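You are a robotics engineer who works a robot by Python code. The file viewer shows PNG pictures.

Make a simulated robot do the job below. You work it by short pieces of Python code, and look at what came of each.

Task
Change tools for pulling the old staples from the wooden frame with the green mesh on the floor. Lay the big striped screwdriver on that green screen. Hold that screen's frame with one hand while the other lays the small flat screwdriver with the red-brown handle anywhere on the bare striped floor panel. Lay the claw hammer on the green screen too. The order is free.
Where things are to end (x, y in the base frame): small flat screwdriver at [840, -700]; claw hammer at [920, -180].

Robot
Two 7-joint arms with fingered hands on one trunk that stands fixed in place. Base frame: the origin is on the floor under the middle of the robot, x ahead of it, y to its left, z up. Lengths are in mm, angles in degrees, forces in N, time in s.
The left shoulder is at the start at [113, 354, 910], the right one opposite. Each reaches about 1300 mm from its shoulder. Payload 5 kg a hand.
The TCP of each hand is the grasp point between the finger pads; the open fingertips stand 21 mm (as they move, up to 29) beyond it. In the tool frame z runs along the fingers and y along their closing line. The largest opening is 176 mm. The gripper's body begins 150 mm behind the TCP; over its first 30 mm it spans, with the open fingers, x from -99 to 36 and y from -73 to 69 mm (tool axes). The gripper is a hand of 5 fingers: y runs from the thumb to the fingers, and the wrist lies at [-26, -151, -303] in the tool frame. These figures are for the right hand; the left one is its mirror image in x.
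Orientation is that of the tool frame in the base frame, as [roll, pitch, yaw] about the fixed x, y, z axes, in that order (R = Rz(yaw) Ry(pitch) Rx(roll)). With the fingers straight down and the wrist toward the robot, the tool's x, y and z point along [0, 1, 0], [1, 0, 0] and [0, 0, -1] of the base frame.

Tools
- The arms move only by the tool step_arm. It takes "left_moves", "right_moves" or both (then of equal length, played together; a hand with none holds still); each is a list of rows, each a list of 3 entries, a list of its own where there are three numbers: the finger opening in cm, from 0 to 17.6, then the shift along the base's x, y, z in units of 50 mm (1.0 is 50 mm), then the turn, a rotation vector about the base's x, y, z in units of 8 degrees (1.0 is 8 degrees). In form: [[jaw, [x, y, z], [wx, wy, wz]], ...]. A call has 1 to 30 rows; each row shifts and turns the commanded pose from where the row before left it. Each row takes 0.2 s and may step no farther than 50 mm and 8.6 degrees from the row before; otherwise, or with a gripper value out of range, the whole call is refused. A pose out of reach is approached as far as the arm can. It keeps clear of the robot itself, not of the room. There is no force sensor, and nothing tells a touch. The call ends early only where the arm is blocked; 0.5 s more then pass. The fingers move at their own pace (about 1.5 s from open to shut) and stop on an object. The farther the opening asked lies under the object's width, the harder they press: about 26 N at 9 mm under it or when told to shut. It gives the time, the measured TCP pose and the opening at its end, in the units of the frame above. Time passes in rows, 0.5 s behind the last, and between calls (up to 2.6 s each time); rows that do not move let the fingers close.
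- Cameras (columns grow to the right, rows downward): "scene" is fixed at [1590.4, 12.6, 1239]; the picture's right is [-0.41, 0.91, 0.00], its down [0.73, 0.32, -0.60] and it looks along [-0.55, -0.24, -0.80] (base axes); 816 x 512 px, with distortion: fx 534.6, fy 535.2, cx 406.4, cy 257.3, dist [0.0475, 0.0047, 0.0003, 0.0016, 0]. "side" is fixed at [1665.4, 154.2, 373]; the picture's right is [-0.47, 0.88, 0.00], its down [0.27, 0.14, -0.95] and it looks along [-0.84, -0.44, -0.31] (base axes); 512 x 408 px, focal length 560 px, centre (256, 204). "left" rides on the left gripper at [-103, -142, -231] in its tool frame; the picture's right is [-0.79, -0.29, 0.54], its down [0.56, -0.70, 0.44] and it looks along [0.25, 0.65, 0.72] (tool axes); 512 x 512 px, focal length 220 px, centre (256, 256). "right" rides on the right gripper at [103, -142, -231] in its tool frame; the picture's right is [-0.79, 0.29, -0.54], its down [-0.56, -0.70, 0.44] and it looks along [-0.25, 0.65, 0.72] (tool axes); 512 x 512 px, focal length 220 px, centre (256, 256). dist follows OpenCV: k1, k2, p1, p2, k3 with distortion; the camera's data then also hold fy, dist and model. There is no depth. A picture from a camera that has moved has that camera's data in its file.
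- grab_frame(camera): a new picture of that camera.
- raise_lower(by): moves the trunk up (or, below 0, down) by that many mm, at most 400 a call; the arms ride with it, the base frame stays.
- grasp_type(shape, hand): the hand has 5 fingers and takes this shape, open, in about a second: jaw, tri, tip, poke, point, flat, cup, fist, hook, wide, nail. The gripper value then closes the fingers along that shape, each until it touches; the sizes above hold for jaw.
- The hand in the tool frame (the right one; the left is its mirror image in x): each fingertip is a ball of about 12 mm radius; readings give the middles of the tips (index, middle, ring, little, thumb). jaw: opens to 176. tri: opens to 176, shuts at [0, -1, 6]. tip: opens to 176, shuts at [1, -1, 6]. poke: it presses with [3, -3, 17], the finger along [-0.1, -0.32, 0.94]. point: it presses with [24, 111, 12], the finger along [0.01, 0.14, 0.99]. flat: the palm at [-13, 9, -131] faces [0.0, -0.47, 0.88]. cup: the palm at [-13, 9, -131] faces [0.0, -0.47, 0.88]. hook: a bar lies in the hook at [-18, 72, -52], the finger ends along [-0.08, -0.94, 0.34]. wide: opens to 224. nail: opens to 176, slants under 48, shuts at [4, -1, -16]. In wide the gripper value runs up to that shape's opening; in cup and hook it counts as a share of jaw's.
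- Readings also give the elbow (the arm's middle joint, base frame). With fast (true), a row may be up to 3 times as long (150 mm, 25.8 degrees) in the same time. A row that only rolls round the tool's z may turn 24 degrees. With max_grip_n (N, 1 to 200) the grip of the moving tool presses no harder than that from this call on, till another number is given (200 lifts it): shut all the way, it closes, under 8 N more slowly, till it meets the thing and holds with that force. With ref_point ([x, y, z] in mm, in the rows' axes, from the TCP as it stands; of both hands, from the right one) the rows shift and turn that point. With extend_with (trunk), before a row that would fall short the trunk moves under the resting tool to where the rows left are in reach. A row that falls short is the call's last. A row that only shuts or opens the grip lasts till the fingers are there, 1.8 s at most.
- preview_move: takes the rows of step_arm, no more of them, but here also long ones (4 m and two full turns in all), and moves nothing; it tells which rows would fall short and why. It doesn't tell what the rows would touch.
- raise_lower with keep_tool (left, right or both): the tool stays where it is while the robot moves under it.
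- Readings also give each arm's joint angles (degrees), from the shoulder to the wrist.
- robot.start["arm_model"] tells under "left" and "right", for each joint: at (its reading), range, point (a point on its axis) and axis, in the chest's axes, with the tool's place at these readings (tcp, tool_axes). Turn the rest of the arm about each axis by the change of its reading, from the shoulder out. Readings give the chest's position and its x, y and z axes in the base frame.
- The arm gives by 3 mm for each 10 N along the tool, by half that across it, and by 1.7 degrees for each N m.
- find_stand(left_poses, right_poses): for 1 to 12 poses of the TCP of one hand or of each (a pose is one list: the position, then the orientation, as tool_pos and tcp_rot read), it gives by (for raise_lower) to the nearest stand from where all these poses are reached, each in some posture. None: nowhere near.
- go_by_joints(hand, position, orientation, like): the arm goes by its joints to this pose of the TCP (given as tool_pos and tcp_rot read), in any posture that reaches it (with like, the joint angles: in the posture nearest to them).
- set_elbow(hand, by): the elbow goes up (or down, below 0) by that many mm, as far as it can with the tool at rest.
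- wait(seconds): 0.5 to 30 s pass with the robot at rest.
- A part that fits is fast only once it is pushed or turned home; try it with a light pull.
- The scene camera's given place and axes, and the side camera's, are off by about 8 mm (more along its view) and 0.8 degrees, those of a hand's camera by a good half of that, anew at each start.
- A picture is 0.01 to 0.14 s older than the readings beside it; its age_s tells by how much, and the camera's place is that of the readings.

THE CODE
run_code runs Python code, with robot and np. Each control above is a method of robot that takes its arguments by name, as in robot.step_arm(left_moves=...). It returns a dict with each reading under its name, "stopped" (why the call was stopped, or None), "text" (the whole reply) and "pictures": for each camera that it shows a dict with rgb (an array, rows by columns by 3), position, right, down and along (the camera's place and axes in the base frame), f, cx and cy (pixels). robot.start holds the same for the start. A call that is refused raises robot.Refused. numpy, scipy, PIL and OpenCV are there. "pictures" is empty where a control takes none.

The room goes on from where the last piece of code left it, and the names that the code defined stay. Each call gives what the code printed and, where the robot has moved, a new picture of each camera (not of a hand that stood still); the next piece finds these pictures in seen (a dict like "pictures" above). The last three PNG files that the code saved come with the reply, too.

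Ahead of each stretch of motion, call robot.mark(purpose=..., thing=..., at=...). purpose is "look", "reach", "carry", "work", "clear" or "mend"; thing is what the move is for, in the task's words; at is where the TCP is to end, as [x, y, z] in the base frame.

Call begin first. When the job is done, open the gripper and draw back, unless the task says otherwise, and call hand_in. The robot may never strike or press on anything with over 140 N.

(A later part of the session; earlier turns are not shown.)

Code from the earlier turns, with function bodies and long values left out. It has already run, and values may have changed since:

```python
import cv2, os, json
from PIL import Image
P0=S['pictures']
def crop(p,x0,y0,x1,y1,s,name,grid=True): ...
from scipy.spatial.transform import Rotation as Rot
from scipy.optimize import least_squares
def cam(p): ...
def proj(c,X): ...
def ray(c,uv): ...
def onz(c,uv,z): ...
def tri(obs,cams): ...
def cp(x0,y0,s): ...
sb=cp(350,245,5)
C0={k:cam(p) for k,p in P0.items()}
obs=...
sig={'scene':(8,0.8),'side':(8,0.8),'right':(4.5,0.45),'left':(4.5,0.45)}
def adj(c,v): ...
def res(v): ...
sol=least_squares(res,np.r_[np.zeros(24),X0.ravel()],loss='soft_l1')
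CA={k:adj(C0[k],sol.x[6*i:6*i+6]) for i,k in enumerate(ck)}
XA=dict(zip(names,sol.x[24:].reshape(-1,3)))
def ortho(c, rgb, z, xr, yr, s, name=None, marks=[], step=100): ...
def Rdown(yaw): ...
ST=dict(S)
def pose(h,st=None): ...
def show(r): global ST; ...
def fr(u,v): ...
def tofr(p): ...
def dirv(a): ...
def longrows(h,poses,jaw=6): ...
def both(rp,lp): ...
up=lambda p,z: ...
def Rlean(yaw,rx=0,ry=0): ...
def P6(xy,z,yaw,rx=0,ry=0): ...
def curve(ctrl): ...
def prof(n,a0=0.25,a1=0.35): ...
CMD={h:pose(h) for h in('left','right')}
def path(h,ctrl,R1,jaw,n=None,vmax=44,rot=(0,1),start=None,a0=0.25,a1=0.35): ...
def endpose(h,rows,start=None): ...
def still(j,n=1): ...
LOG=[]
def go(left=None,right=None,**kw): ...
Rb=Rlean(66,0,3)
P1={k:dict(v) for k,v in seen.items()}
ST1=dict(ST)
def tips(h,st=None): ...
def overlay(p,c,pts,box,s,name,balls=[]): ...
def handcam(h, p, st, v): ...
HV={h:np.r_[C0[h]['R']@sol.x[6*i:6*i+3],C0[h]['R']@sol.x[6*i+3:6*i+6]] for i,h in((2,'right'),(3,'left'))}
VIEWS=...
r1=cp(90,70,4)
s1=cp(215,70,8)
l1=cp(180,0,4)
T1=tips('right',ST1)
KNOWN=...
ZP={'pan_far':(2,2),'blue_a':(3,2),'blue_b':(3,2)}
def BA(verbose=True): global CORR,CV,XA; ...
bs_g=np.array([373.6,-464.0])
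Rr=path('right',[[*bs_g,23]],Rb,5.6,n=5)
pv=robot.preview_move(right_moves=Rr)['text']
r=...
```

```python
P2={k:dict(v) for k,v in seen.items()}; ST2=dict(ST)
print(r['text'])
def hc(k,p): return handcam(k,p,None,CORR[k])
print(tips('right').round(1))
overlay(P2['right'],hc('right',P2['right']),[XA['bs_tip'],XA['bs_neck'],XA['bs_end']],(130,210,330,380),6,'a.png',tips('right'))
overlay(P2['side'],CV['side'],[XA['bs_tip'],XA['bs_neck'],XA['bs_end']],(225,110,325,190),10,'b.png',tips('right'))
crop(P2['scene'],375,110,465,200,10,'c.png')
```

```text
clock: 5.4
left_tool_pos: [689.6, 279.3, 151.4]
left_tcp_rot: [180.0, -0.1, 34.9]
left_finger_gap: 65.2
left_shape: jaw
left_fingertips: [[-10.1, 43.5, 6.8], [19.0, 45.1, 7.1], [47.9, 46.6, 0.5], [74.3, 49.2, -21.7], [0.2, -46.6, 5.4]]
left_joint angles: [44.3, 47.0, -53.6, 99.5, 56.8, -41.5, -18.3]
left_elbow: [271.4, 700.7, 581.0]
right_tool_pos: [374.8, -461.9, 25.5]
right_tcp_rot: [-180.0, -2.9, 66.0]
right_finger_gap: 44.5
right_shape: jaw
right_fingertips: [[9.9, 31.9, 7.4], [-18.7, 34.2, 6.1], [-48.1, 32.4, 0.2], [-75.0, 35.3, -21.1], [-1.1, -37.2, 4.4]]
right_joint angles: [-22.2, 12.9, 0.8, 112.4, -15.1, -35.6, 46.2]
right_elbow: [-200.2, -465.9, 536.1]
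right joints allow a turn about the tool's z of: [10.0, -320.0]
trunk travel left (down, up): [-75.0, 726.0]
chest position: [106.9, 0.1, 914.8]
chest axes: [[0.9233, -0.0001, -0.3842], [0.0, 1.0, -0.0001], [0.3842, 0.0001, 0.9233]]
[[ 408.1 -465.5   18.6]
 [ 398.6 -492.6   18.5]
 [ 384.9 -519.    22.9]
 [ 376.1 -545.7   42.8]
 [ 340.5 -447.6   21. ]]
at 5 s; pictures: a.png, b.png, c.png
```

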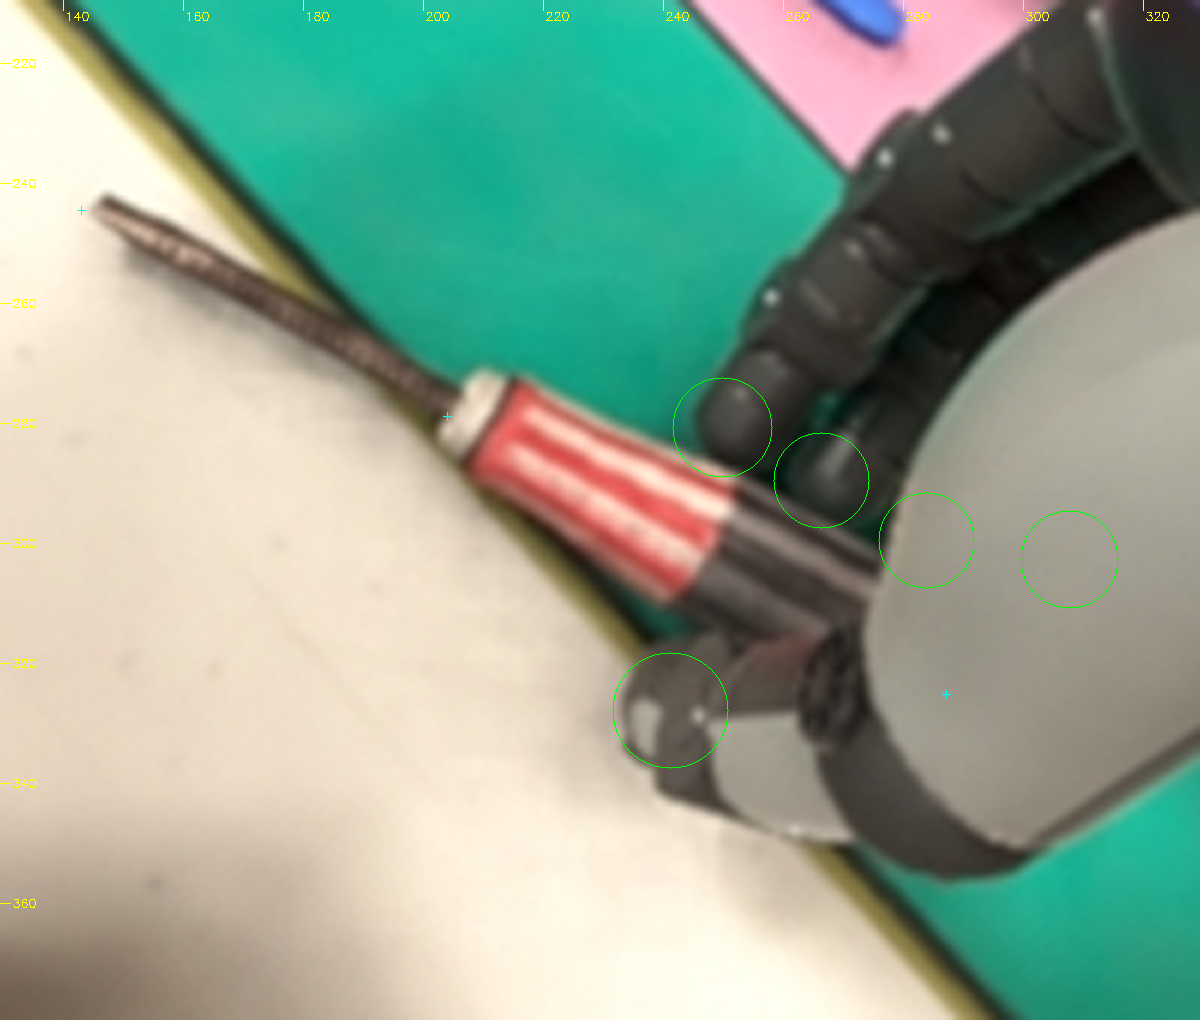

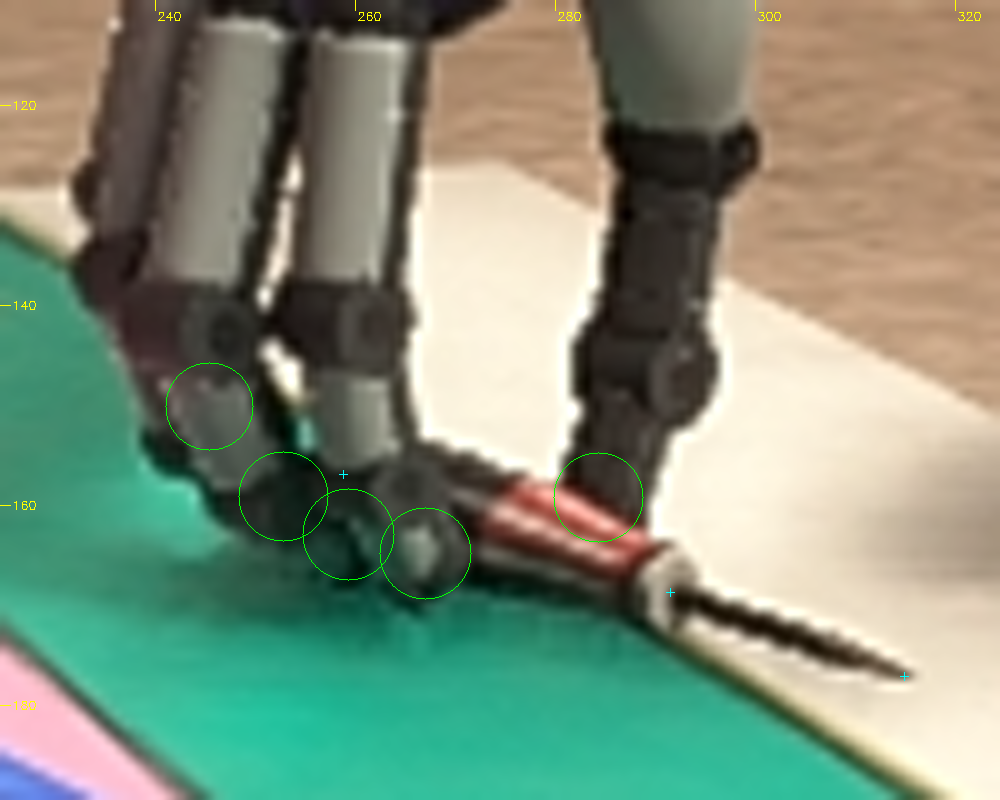

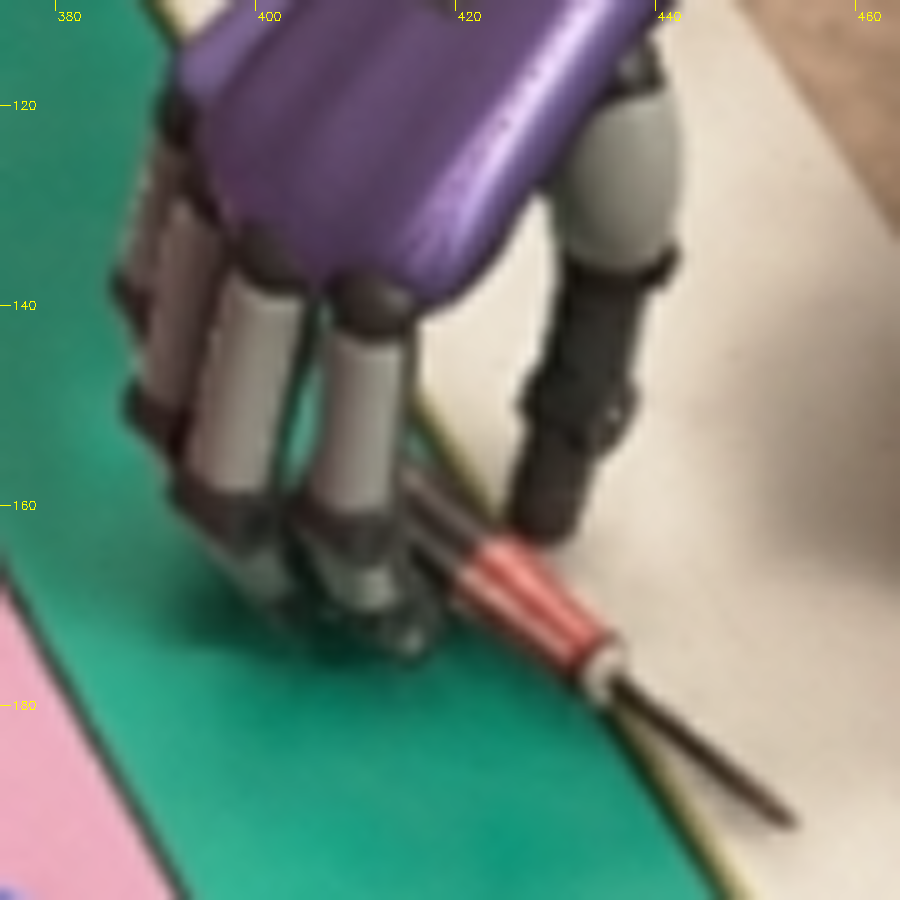

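```python
r=go(right=[[0,[0,0,3.2/50],[0,0,0]]]+still(0,2))
print(tips('right').round(1))
p=robot.grab_frame(camera='right')['pictures']['right']
overlay(p,hc('right',p),[XA['bs_tip'],XA['bs_neck'],XA['bs_end']],(130,210,330,380),6,'a.png',tips('right'))
```

```text
t 6.5 stopped None
left [689.6, 279.4, 151.5] [180.0, -0.2, 34.9] gap 65.2 tips [[-10.1, 43.5, 6.8], [19.0, 45.1, 7.1], [47.9, 46.6, 0.5], [74.3, 49.2, -21.7], [0.2, -46.6, 5.4]] elbow [271.4, 700.7, 581.0] j [44.3, 47.0, -53.6, 99.5, 56.8, -41.6, -18.3]
right [375.4, -462.6, 26.6] [179.9, -2.9, 66.0] gap 24.2 tips [[11.0, 23.4, 6.6], [-19.8, 25.4, 6.4], [-48.3, 22.5, 0.7], [-75.3, 22.6, -20.5], [1.0, -26.3, 5.3]] elbow [-199.0, -466.2, 537.0] j [-22.2, 12.8, 0.8, 112.6, -15.1, -35.6, 46.2]
chest [107.0, -0.0, 914.8]
right cmd [ 373.6 -464.    26.2] meas-cmd [1.8 1.4 0.4]
[[ 401.4 -461.8   20.6]
 [ 390.7 -490.7   19.3]
 [ 376.3 -515.8   23.5]
 [ 365.  -541.4   43.3]
 [ 351.9 -450.7   21.3]]
at 7 s; pictures: scene, right, side, a.png
```

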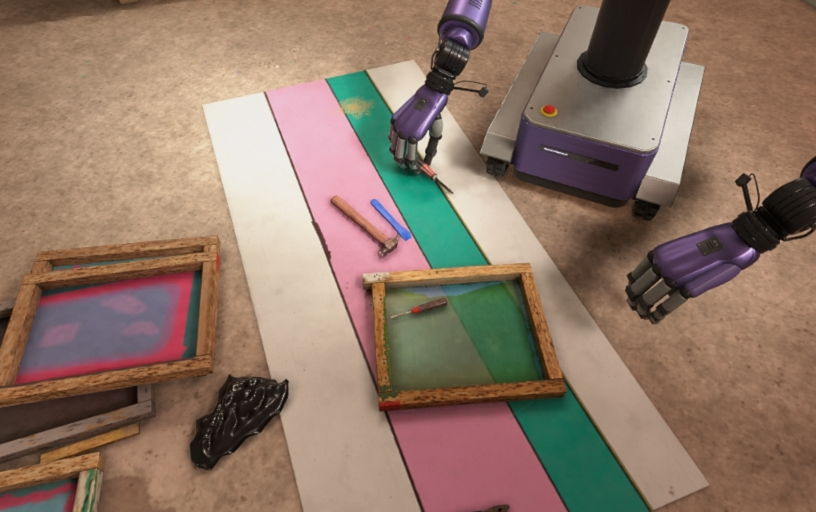

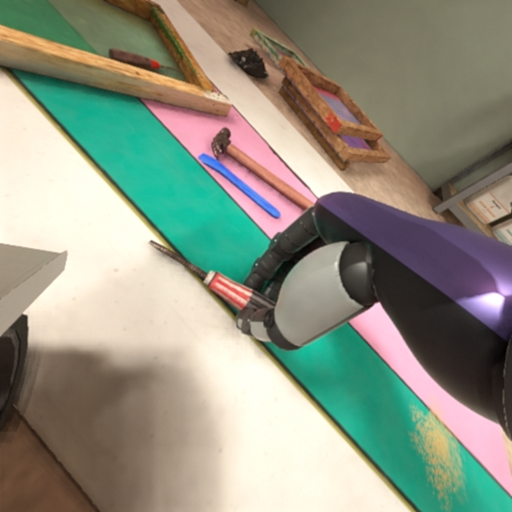

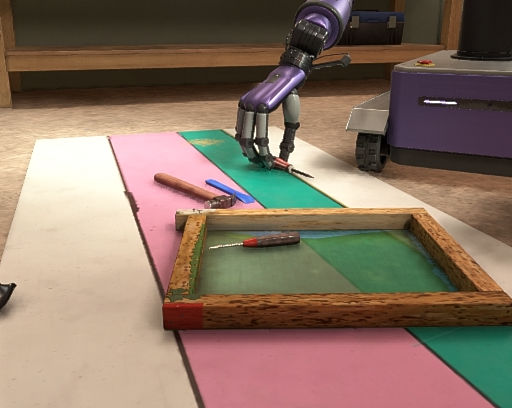

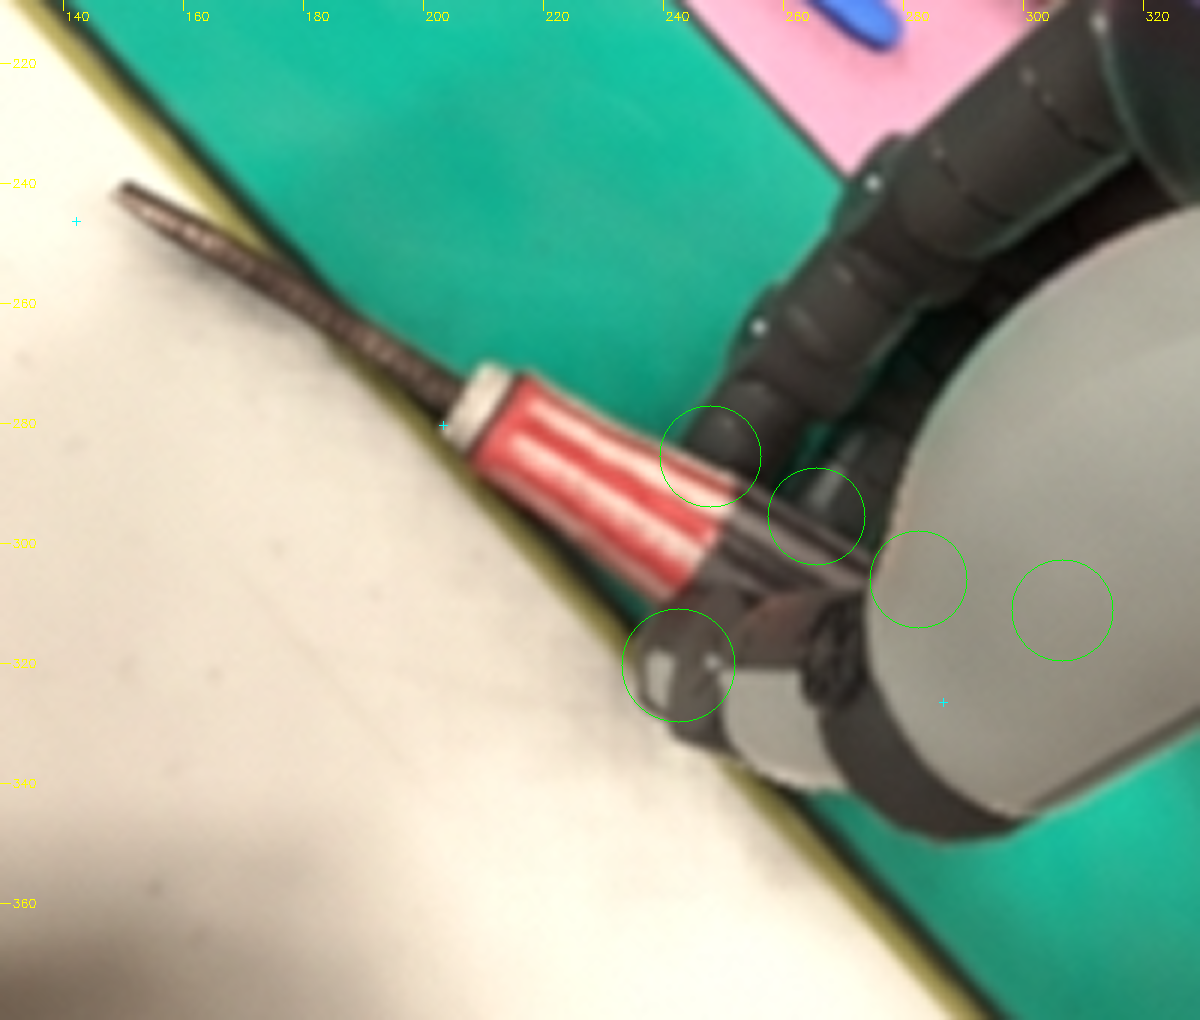

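```python
bs_p=fr(108,100); print(bs_p)
robot.mark(purpose='carry',thing='big striped screwdriver',at=[float(bs_p[0]),float(bs_p[1]),28.])
p0=CMD['right'][0]
Rr=path('right',[p0+[0,0,40],p0+[25,15,70]],Rb,0,n=5,a0=0.5,a1=0.3)
pv=robot.preview_move(right_moves=Rr)['text'];print(pv)
if pv.startswith('every'):
    r=go(right=Rr)
    p=robot.grab_frame(camera='right')['pictures']['right']
    overlay(p,hc('right',p),[],(130,210,330,380),6,'a.png',tips('right'))
    p=robot.grab_frame(camera='side')['pictures']['side']
    overlay(p,CV['side'],[],(215,80,335,180),8,'b.png',tips('right'))
```

```text
[815.83  -82.946]
every row is in reach
right fingertips at the last pose, as now bent (base frame): [[426.0, -448.0, 91.0], [415.0, -475.0, 90.0], [401.0, -501.0, 94.0], [388.0, -527.0, 115.0], [376.0, -437.0, 93.0]]
t 8.0 stopped None
left [689.5, 279.4, 151.3] [180.0, -0.2, 34.9] gap 65.3 tips [[-10.1, 43.5, 6.8], [19.0, 45.1, 7.1], [47.9, 46.6, 0.5], [74.3, 49.2, -21.7], [0.2, -46.6, 5.4]] elbow [271.6, 699.4, 583.7] j [44.4, 47.1, -53.5, 99.7, 56.8, -41.6, -18.2]
right [398.6, -449.1, 96.1] [-180.0, -2.8, 66.0] gap 8.2 tips [[11.1, 15.1, 6.7], [-19.1, 17.1, 6.8], [-47.8, 15.2, 0.5], [-75.3, 15.7, -20.9], [-0.2, -18.1, 5.1]] elbow [-203.1, -476.4, 537.5] j [-22.5, 14.2, 0.1, 122.4, -13.2, -45.2, 44.7]
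chest [108.1, 0.6, 915.9]
right cmd [ 398.6 -449.    96.2] meas-cmd [ 0.  -0.1 -0.1]
at 8 s; pictures: scene, right, side, a.png, b.png
```

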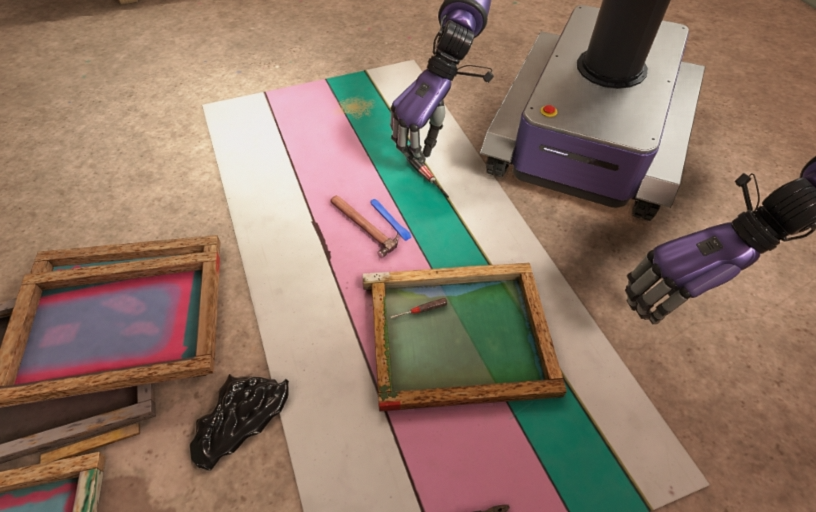

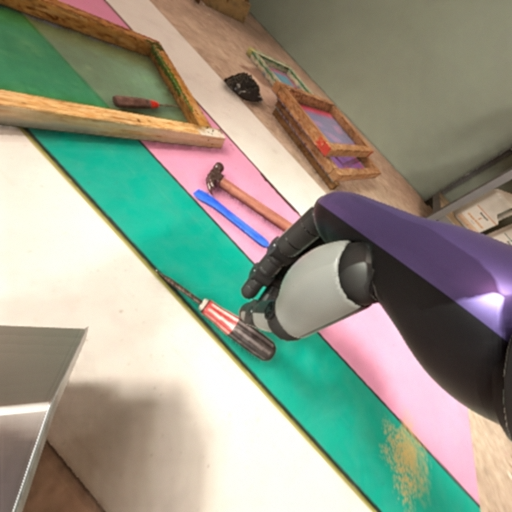

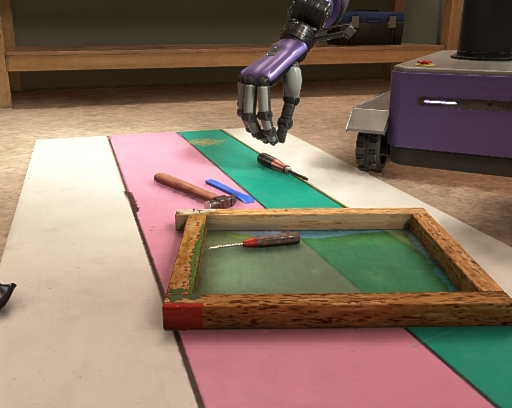

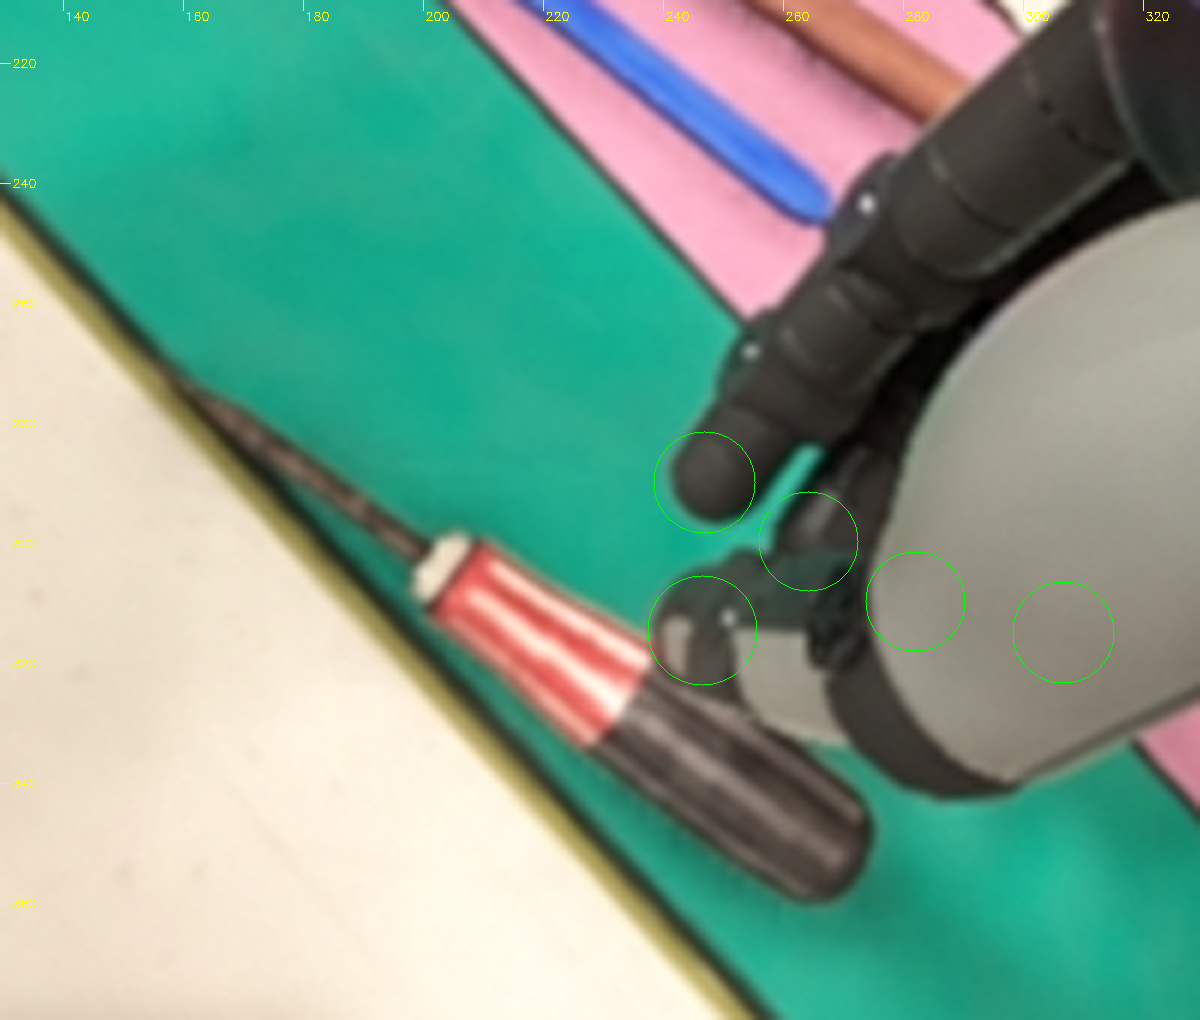

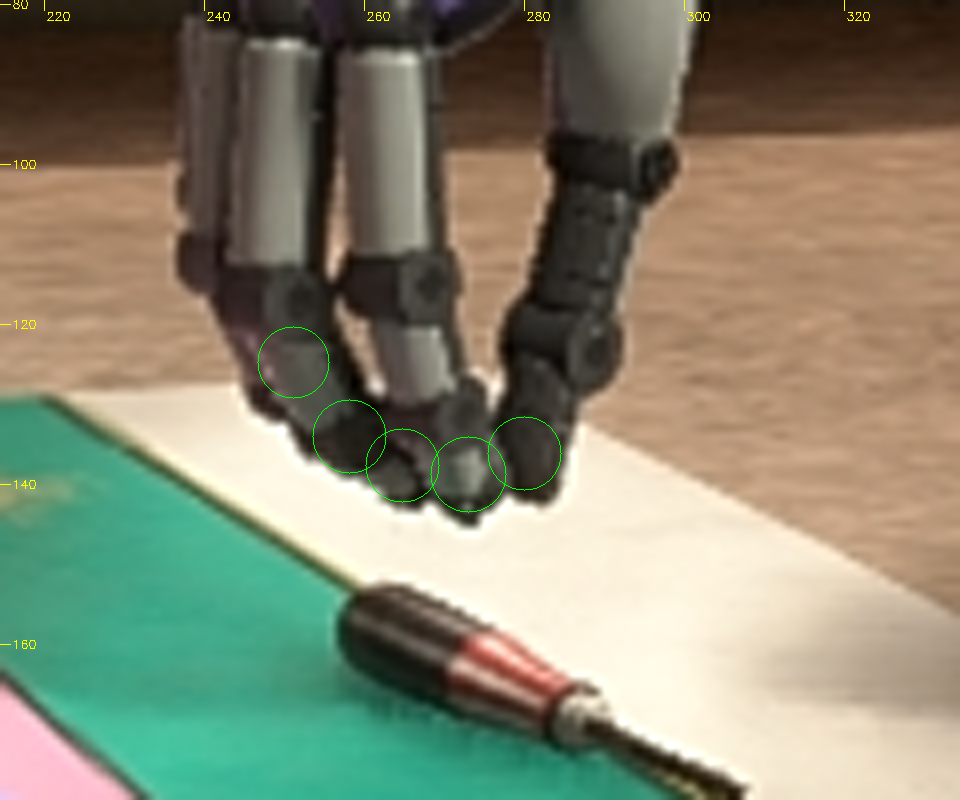

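```python
P3={k:dict(v) for k,v in seen.items()}; ST3=dict(ST)
g=robot.grab_frame(camera='right'); print({k:v for k,v in g.items() if k not in('pictures',)})
print(np.abs(g['pictures']['right']['rgb'].astype(int)-P3['right']['rgb']).mean())
ortho(hc('right',P3['right']),P3['right']['rgb'],18,(300,500),(-560,-290),4,'a.png',[(*CMD['right'][0][:2],3)],step=50)
ortho(CV['scene'],P3['scene']['rgb'],18,(300,500),(-560,-290),4,'b.png',[(*CMD['right'][0][:2],3)],step=50)
crop(P3['side'],245,140,325,195,12,'c.png')
```

```text
{'stopped': None, 'text': 'taken', 'taken': ''}
0.9673868815104166
at 8 s; pictures: a.png, b.png, c.png
```

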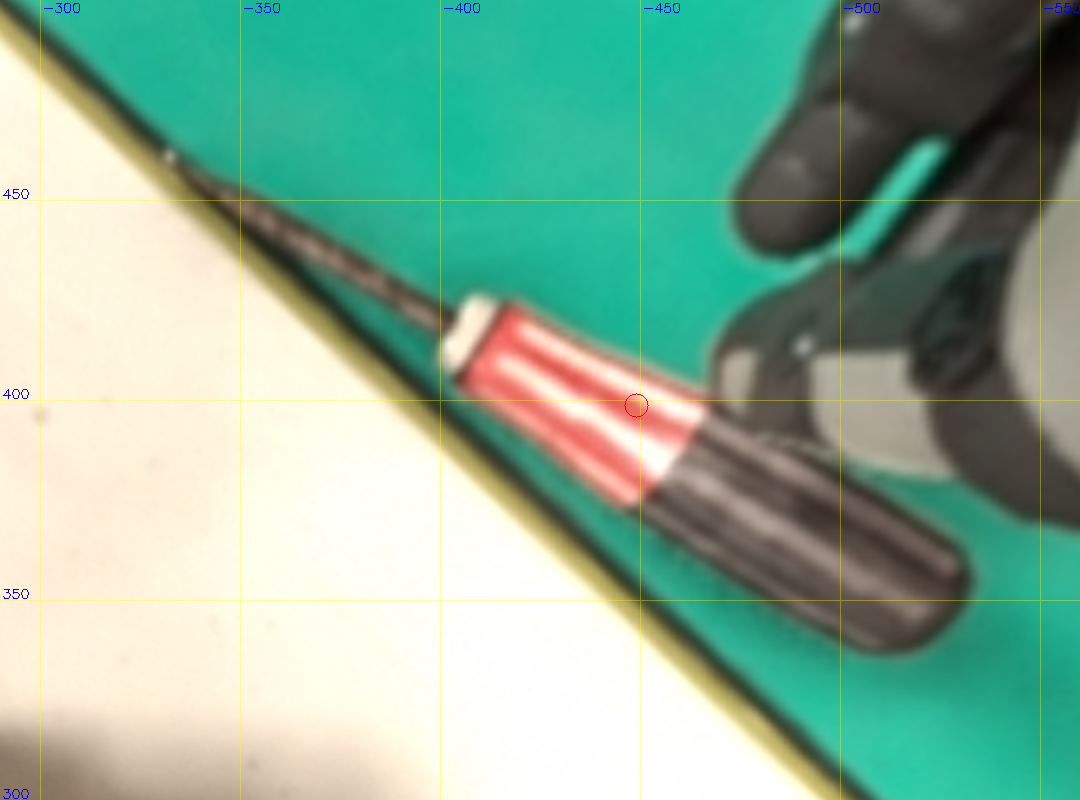

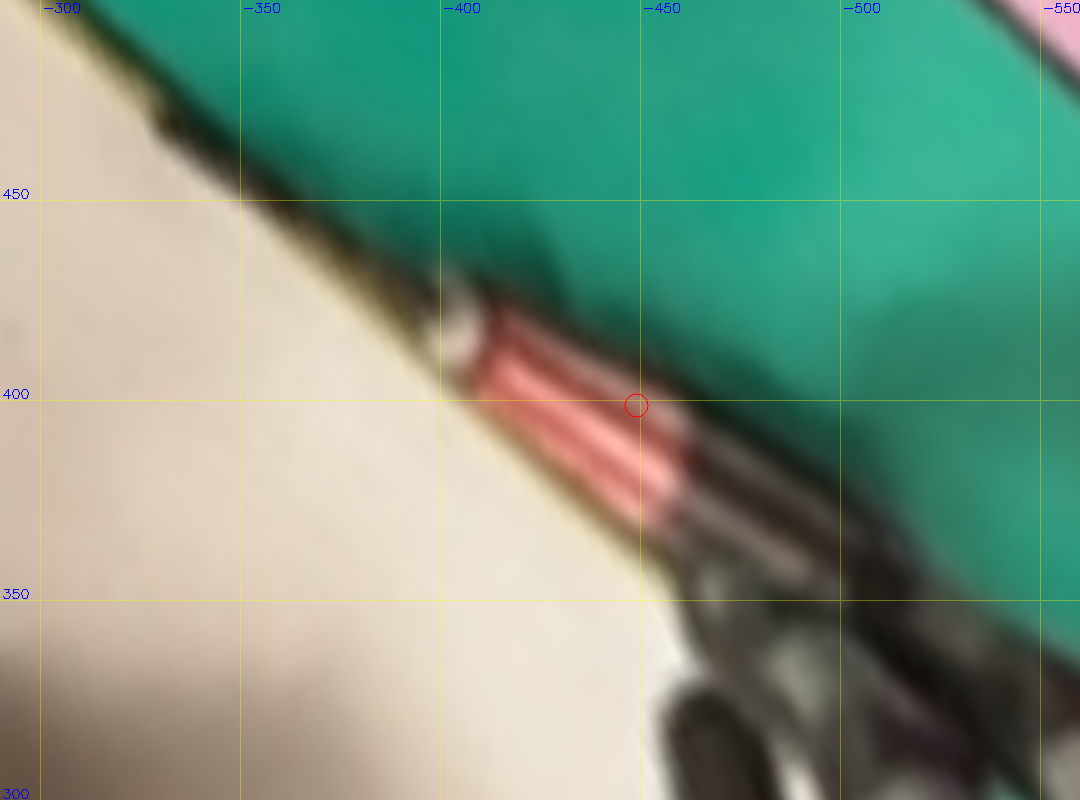

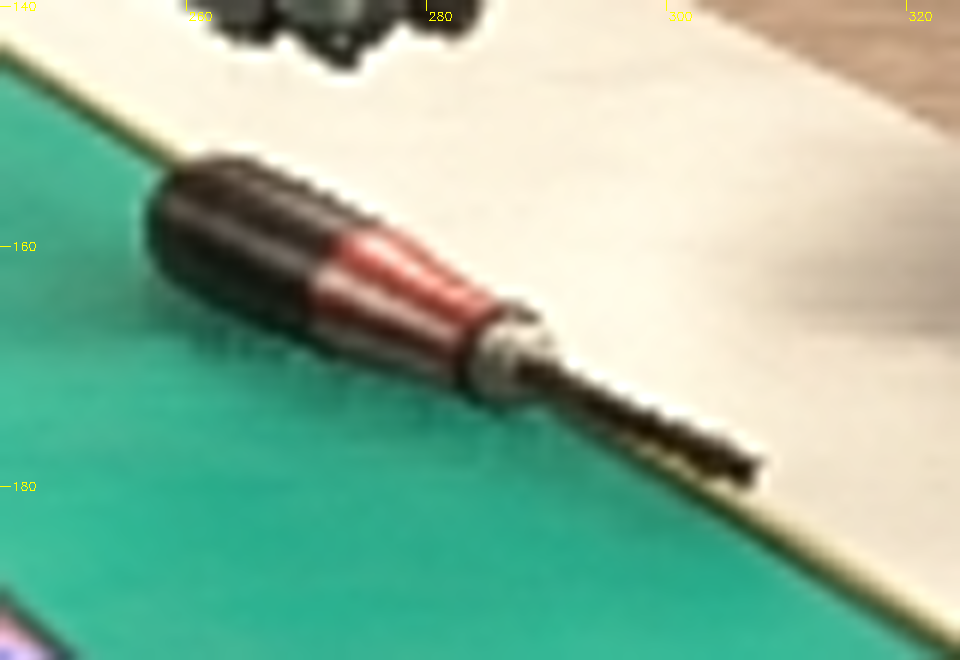

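```python
for i,l in enumerate(LOG): print(i,list(l['pictures'].keys()),l['clock'])
print(os.listdir('.'))
```

```text
0 [] 3.4
1 [] 5.4
2 [] 6.5
3 [] 8.0
['now.json', '.link', '.new', 'a.png', '.mark', 'c.png', '.shown', 'printed.txt', 'pics', 'b.png']
at 8 s; pictures: none, as the robot has not moved
```

```python
print(sorted(os.listdir('pics')))
```

```text
['000_left.json', '000_left.png', '000_right.json', '000_right.png', '000_scene.json', '000_scene.png', '000_side.json', '000_side.png', '001_left.json', '001_left.png', '001_right.json', '001_right.png', '001_scene.json', '001_scene.png', '001_side.json', '001_side.png', '011_left.json', '011_left.png', '011_right.json', '011_right.png', '011_scene.json', '011_scene.png', '011_side.json', '011_side.png', '030_left.json', '030_left.png', '030_right.json', '030_right.png', '030_scene.json', '030_scene.png', '030_side.json', '030_side.png', '035_left.json', '035_left.png', '035_right.json', '035_right.png', '035_scene.json', '035_scene.png', '035_side.json', '035_side.png', '049_left.json', '049_left.png', '049_right.json', '049_right.png', '049_scene.json', '049_scene.png', '049_side.json', '049_side.png', '052_left.json', '052_left.png', '052_right.json', '052_right.png', '052_scene.json', '052_scene.png', '052_side.json', '052_side.png', '055_left.json', '055_left.png', '055_right.json', '055_right.png', '055_scene.json', '055_scene.png', '055_side.json', '055_side.png', '057_right.json', '057_right.png', '058_left.json', '058_left.png', '058_right.json', '058_right.png', '058_scene.json', '058_scene.png', '058_side.json', '058_side.png', '061_right.json', '061_right.png', '062_side.json', '062_side.png', '063_left.json', '063_left.png', '063_right.json', '063_right.png', '063_scene.json', '063_scene.png', '063_side.json',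 '063_side.png', '064_right.json', '064_right.png']
at 8 s; pictures: none, as the robot has not moved
```

```python
def ld(n): return {'rgb':np.array(Image.open('pics/'+n+'.png').convert('RGB'))}
def sheet(names,box,s,out,gam=0.6):
    x0,y0,x1,y1=box;ims=[]
    for n in names:
        im=ld(n)['rgb'][y0:y1,x0:x1].astype('f4')/255
        im=(im**gam*255).astype('u1'); im=cv2.resize(im,None,fx=s,fy=s,interpolation=cv2.INTER_LANCZOS4).copy();cv2.putText(im,n,(5,15),0,0.5,(0,0,255),1);ims.append(im)
    Image.fromarray(np.vstack([np.hstack(ims[:2]),np.hstack(ims[2:])])).save(out)
sheet(['049_side','055_side','058_side','063_side'],(235,125,305,180),9,'a.png')
sheet(['049_scene','055_scene','058_scene','063_scene'],(380,135,450,190),9,'b.png')
sheet(['049_right','055_right','058_right','063_right'],(200,250,305,350),6,'c.png')
```

```text
at 8 s; pictures: a.png, b.png, c.png
```

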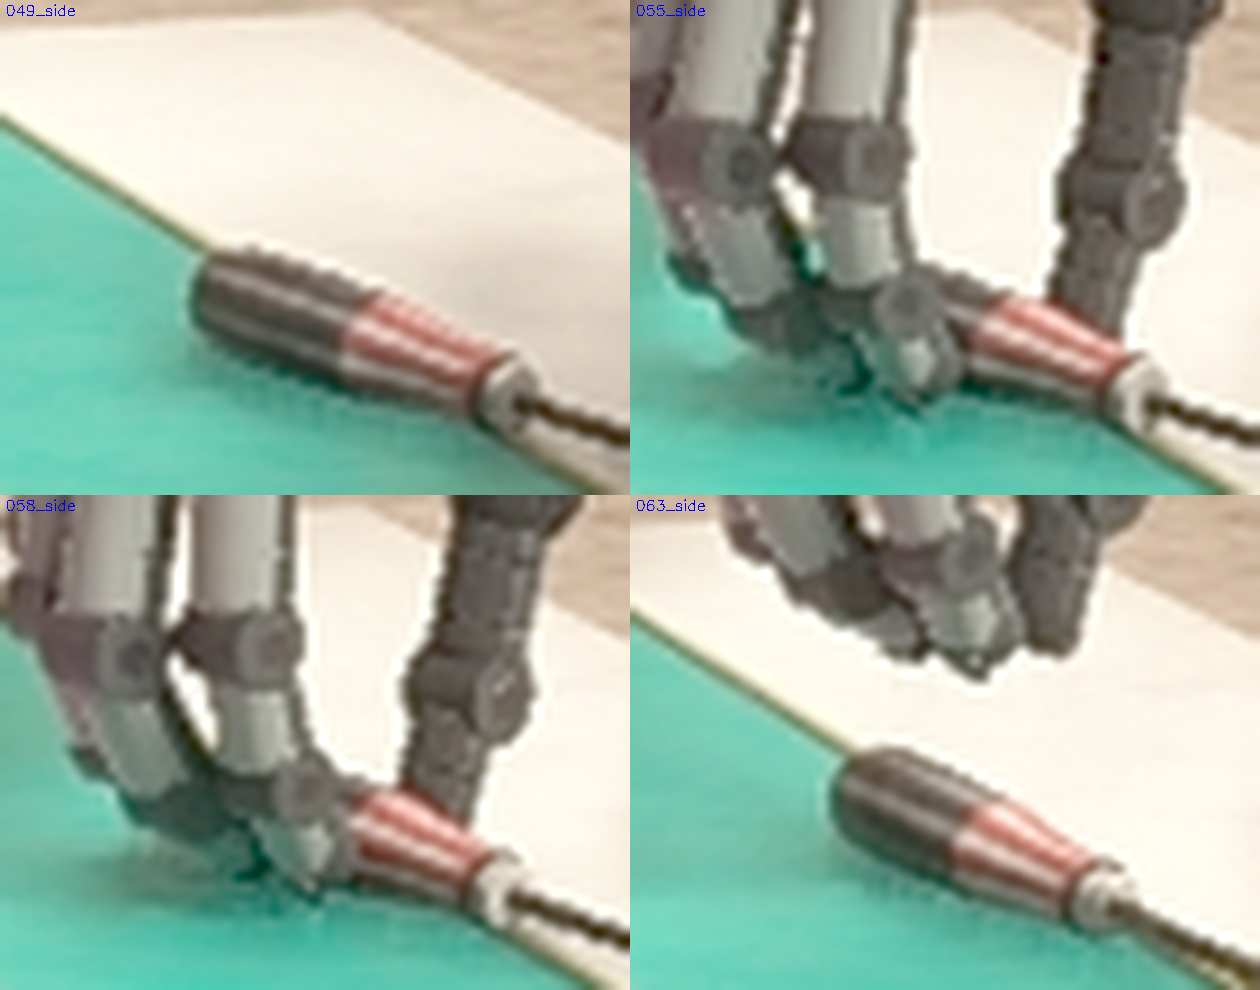

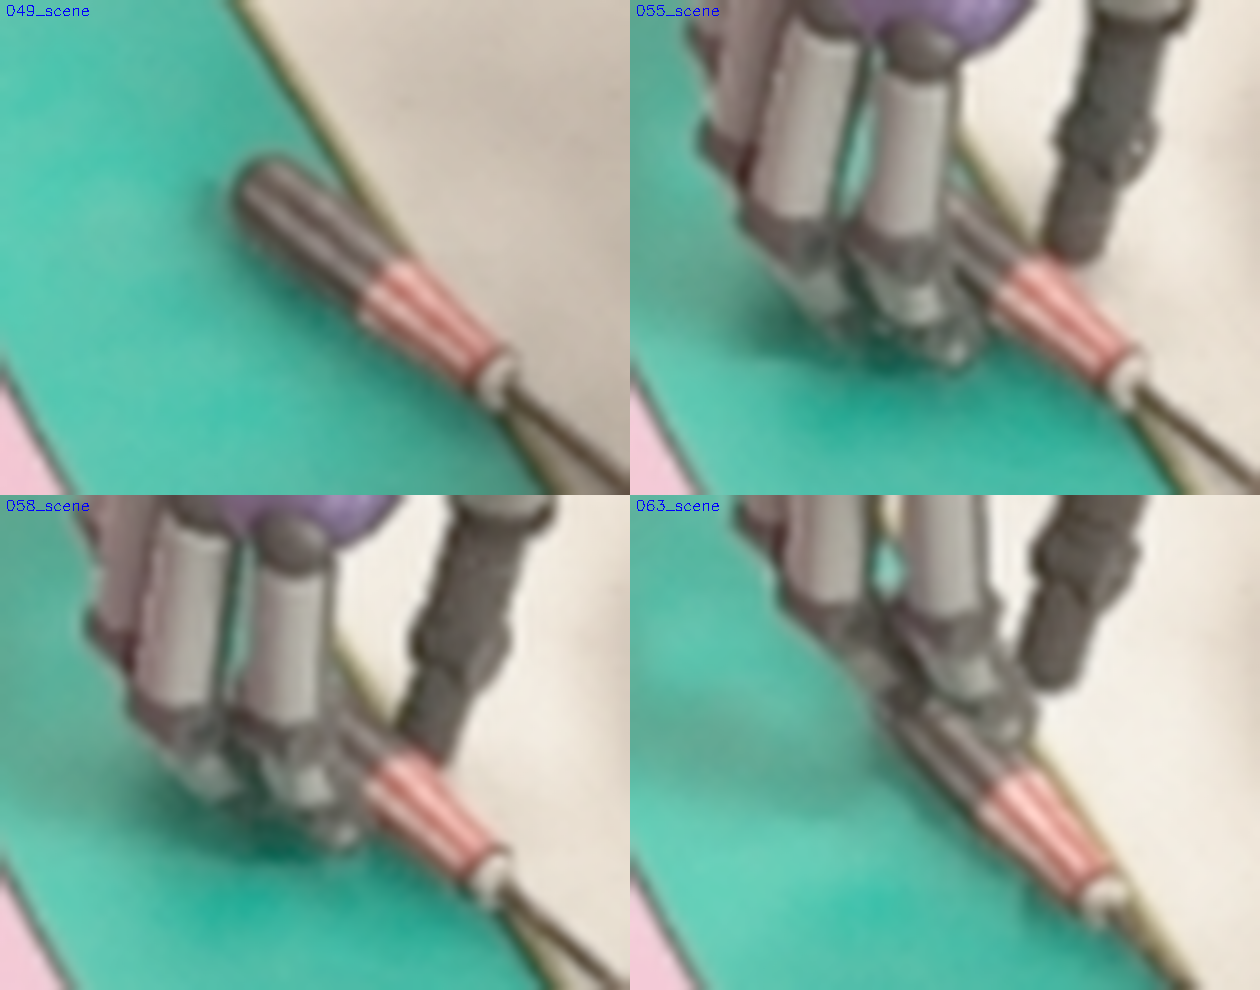

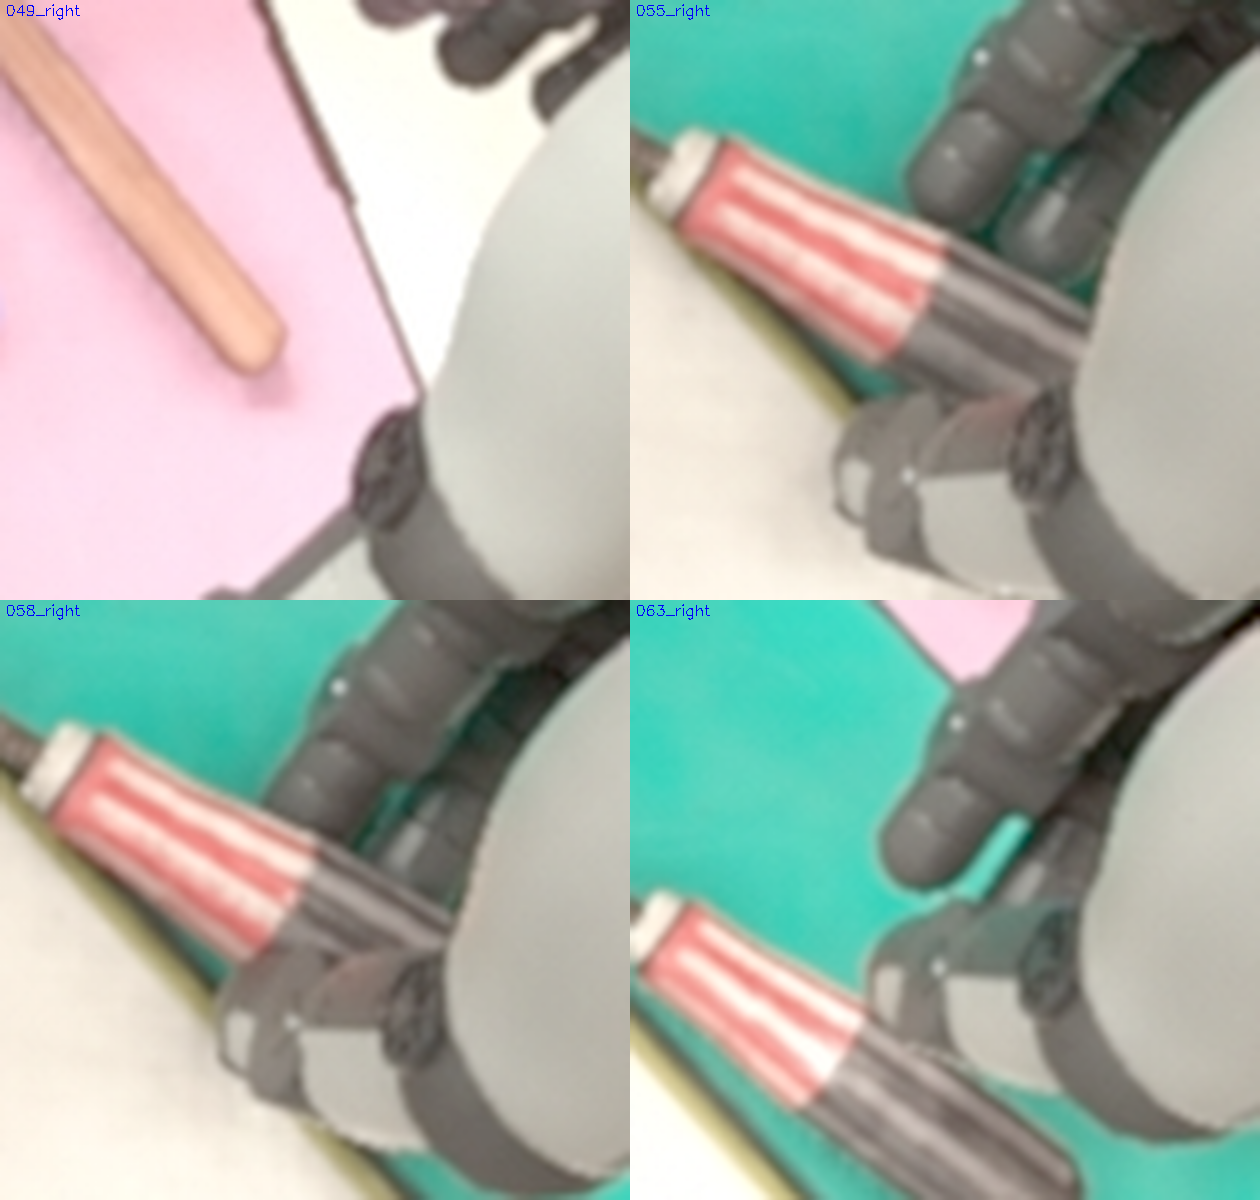

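```python
robot.mark(purpose='mend',thing='big striped screwdriver',at=[384.,-467.,25.])
r=robot.wait(seconds=0.5);show(r)
```

```text
t 8.7 stopped None
left [689.7, 279.3, 151.5] [180.0, -0.2, 34.9] gap 65.3 tips [[-10.1, 43.5, 6.8], [19.0, 45.1, 7.1], [47.9, 46.6, 0.5], [74.3, 49.2, -21.7], [0.2, -46.6, 5.4]] elbow [271.6, 699.4, 583.7] j [44.4, 47.0, -53.5, 99.7, 56.8, -41.7, -18.2]
right [398.7, -449.1, 96.1] [179.8, -2.9, 66.0] gap 0.0 tips [[10.1, 9.7, 6.3], [-19.1, 7.8, 5.2], [-47.7, 9.3, 0.4], [-75.1, 13.1, -21.0], [0.6, -9.1, 4.3]] elbow [-200.4, -479.2, 535.6] j [-22.6, 14.3, 0.2, 122.3, -13.1, -44.9, 44.7]
chest [108.2, 0.6, 915.9]
at 9 s; pictures: scene, right, side
```

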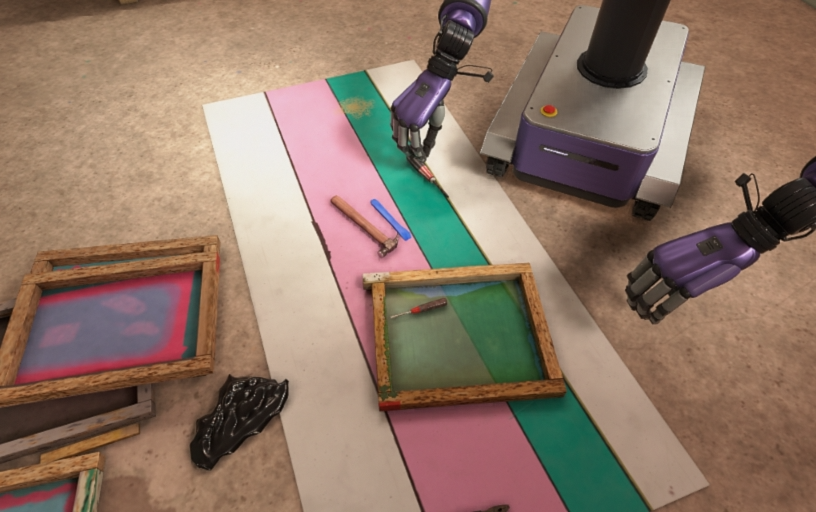

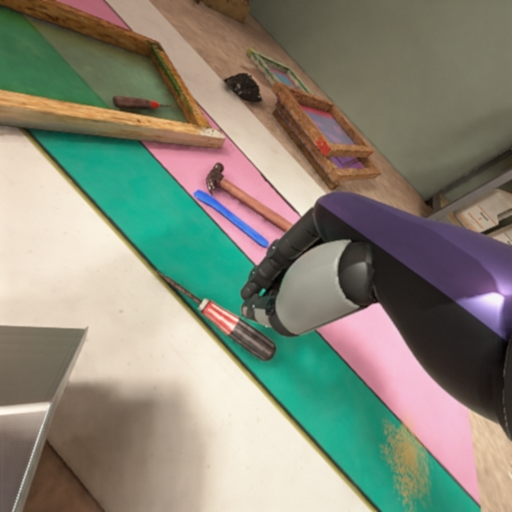

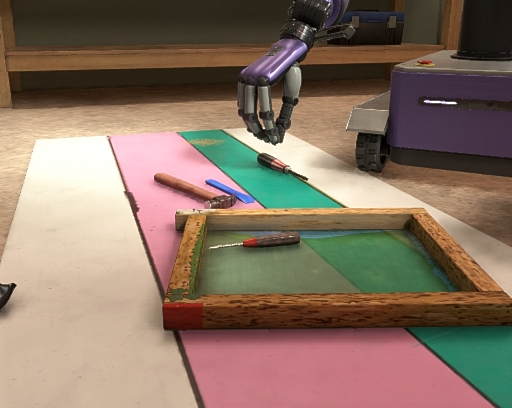

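```python
bs_g=np.array([380.0,-467.3]); Rb=Rlean(59,0,2.5)
Rr=path('right',[[*bs_g,80],[*bs_g,23.5]],Rb,5.4,n=7,rot=(0,0.6),a0=0.4)
pv=robot.preview_move(right_moves=Rr)['text'];print(pv)
if pv.startswith('every'):
    robot.mark(purpose='mend',thing='big striped screwdriver',at=[float(bs_g[0]),float(bs_g[1]),24.])
    r=go(right=Rr+still(5.4)+still(0,4),max_grip_n=200)
    print(tips('right').round(1))
    p=robot.grab_frame(camera='right')['pictures']['right']
    overlay(p,hc('right',p),[],(130,210,330,380),6,'a.png',tips('right'))
    p=robot.grab_frame(camera='side')['pictures']['side']
    overlay(p,CV['side'],[],(225,110,325,190),10,'b.png',tips('right'))
```

```text
every row is in reach
right fingertips at the last pose, as now bent (base frame): [[395.0, -463.0, 18.0], [378.0, -487.0, 19.0], [364.0, -512.0, 22.0], [353.0, -538.0, 42.0], [373.0, -462.0, 21.0]]
t 11.7 stopped None
left [689.6, 279.3, 151.4] [180.0, -0.2, 34.9] gap 65.3 tips [[-10.1, 44.8, 6.6], [19.0, 45.1, 7.1], [47.9, 46.6, 0.5], [74.3, 49.2, -21.7], [0.2, -46.6, 5.4]] elbow [270.4, 698.5, 586.0] j [44.4, 47.0, -53.5, 99.6, 56.8, -41.6, -18.2]
right [382.1, -468.3, 26.0] [179.9, -2.3, 59.0] gap 29.9 tips [[10.6, 21.5, 6.8], [-19.0, 23.5, 6.7], [-48.6, 23.1, 1.8], [-74.9, 25.5, -22.0], [0.1, -33.5, 5.5]] elbow [-188.9, -466.0, 523.6] j [-20.6, 13.2, -1.7, 112.6, -22.6, -41.3, 57.9]
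chest [107.1, 0.5, 915.0]
right cmd [ 380.  -467.3   23.5] meas-cmd [ 2.1 -1.   2.5]
[[ 406.1 -470.1   19.7]
 [ 392.6 -496.5   18.6]
 [ 376.9 -521.8   22.3]
 [ 364.9 -546.3   45. ]
 [ 353.6 -450.8   20.5]]
at 12 s; pictures: scene, right, side, a.png, b.png
```

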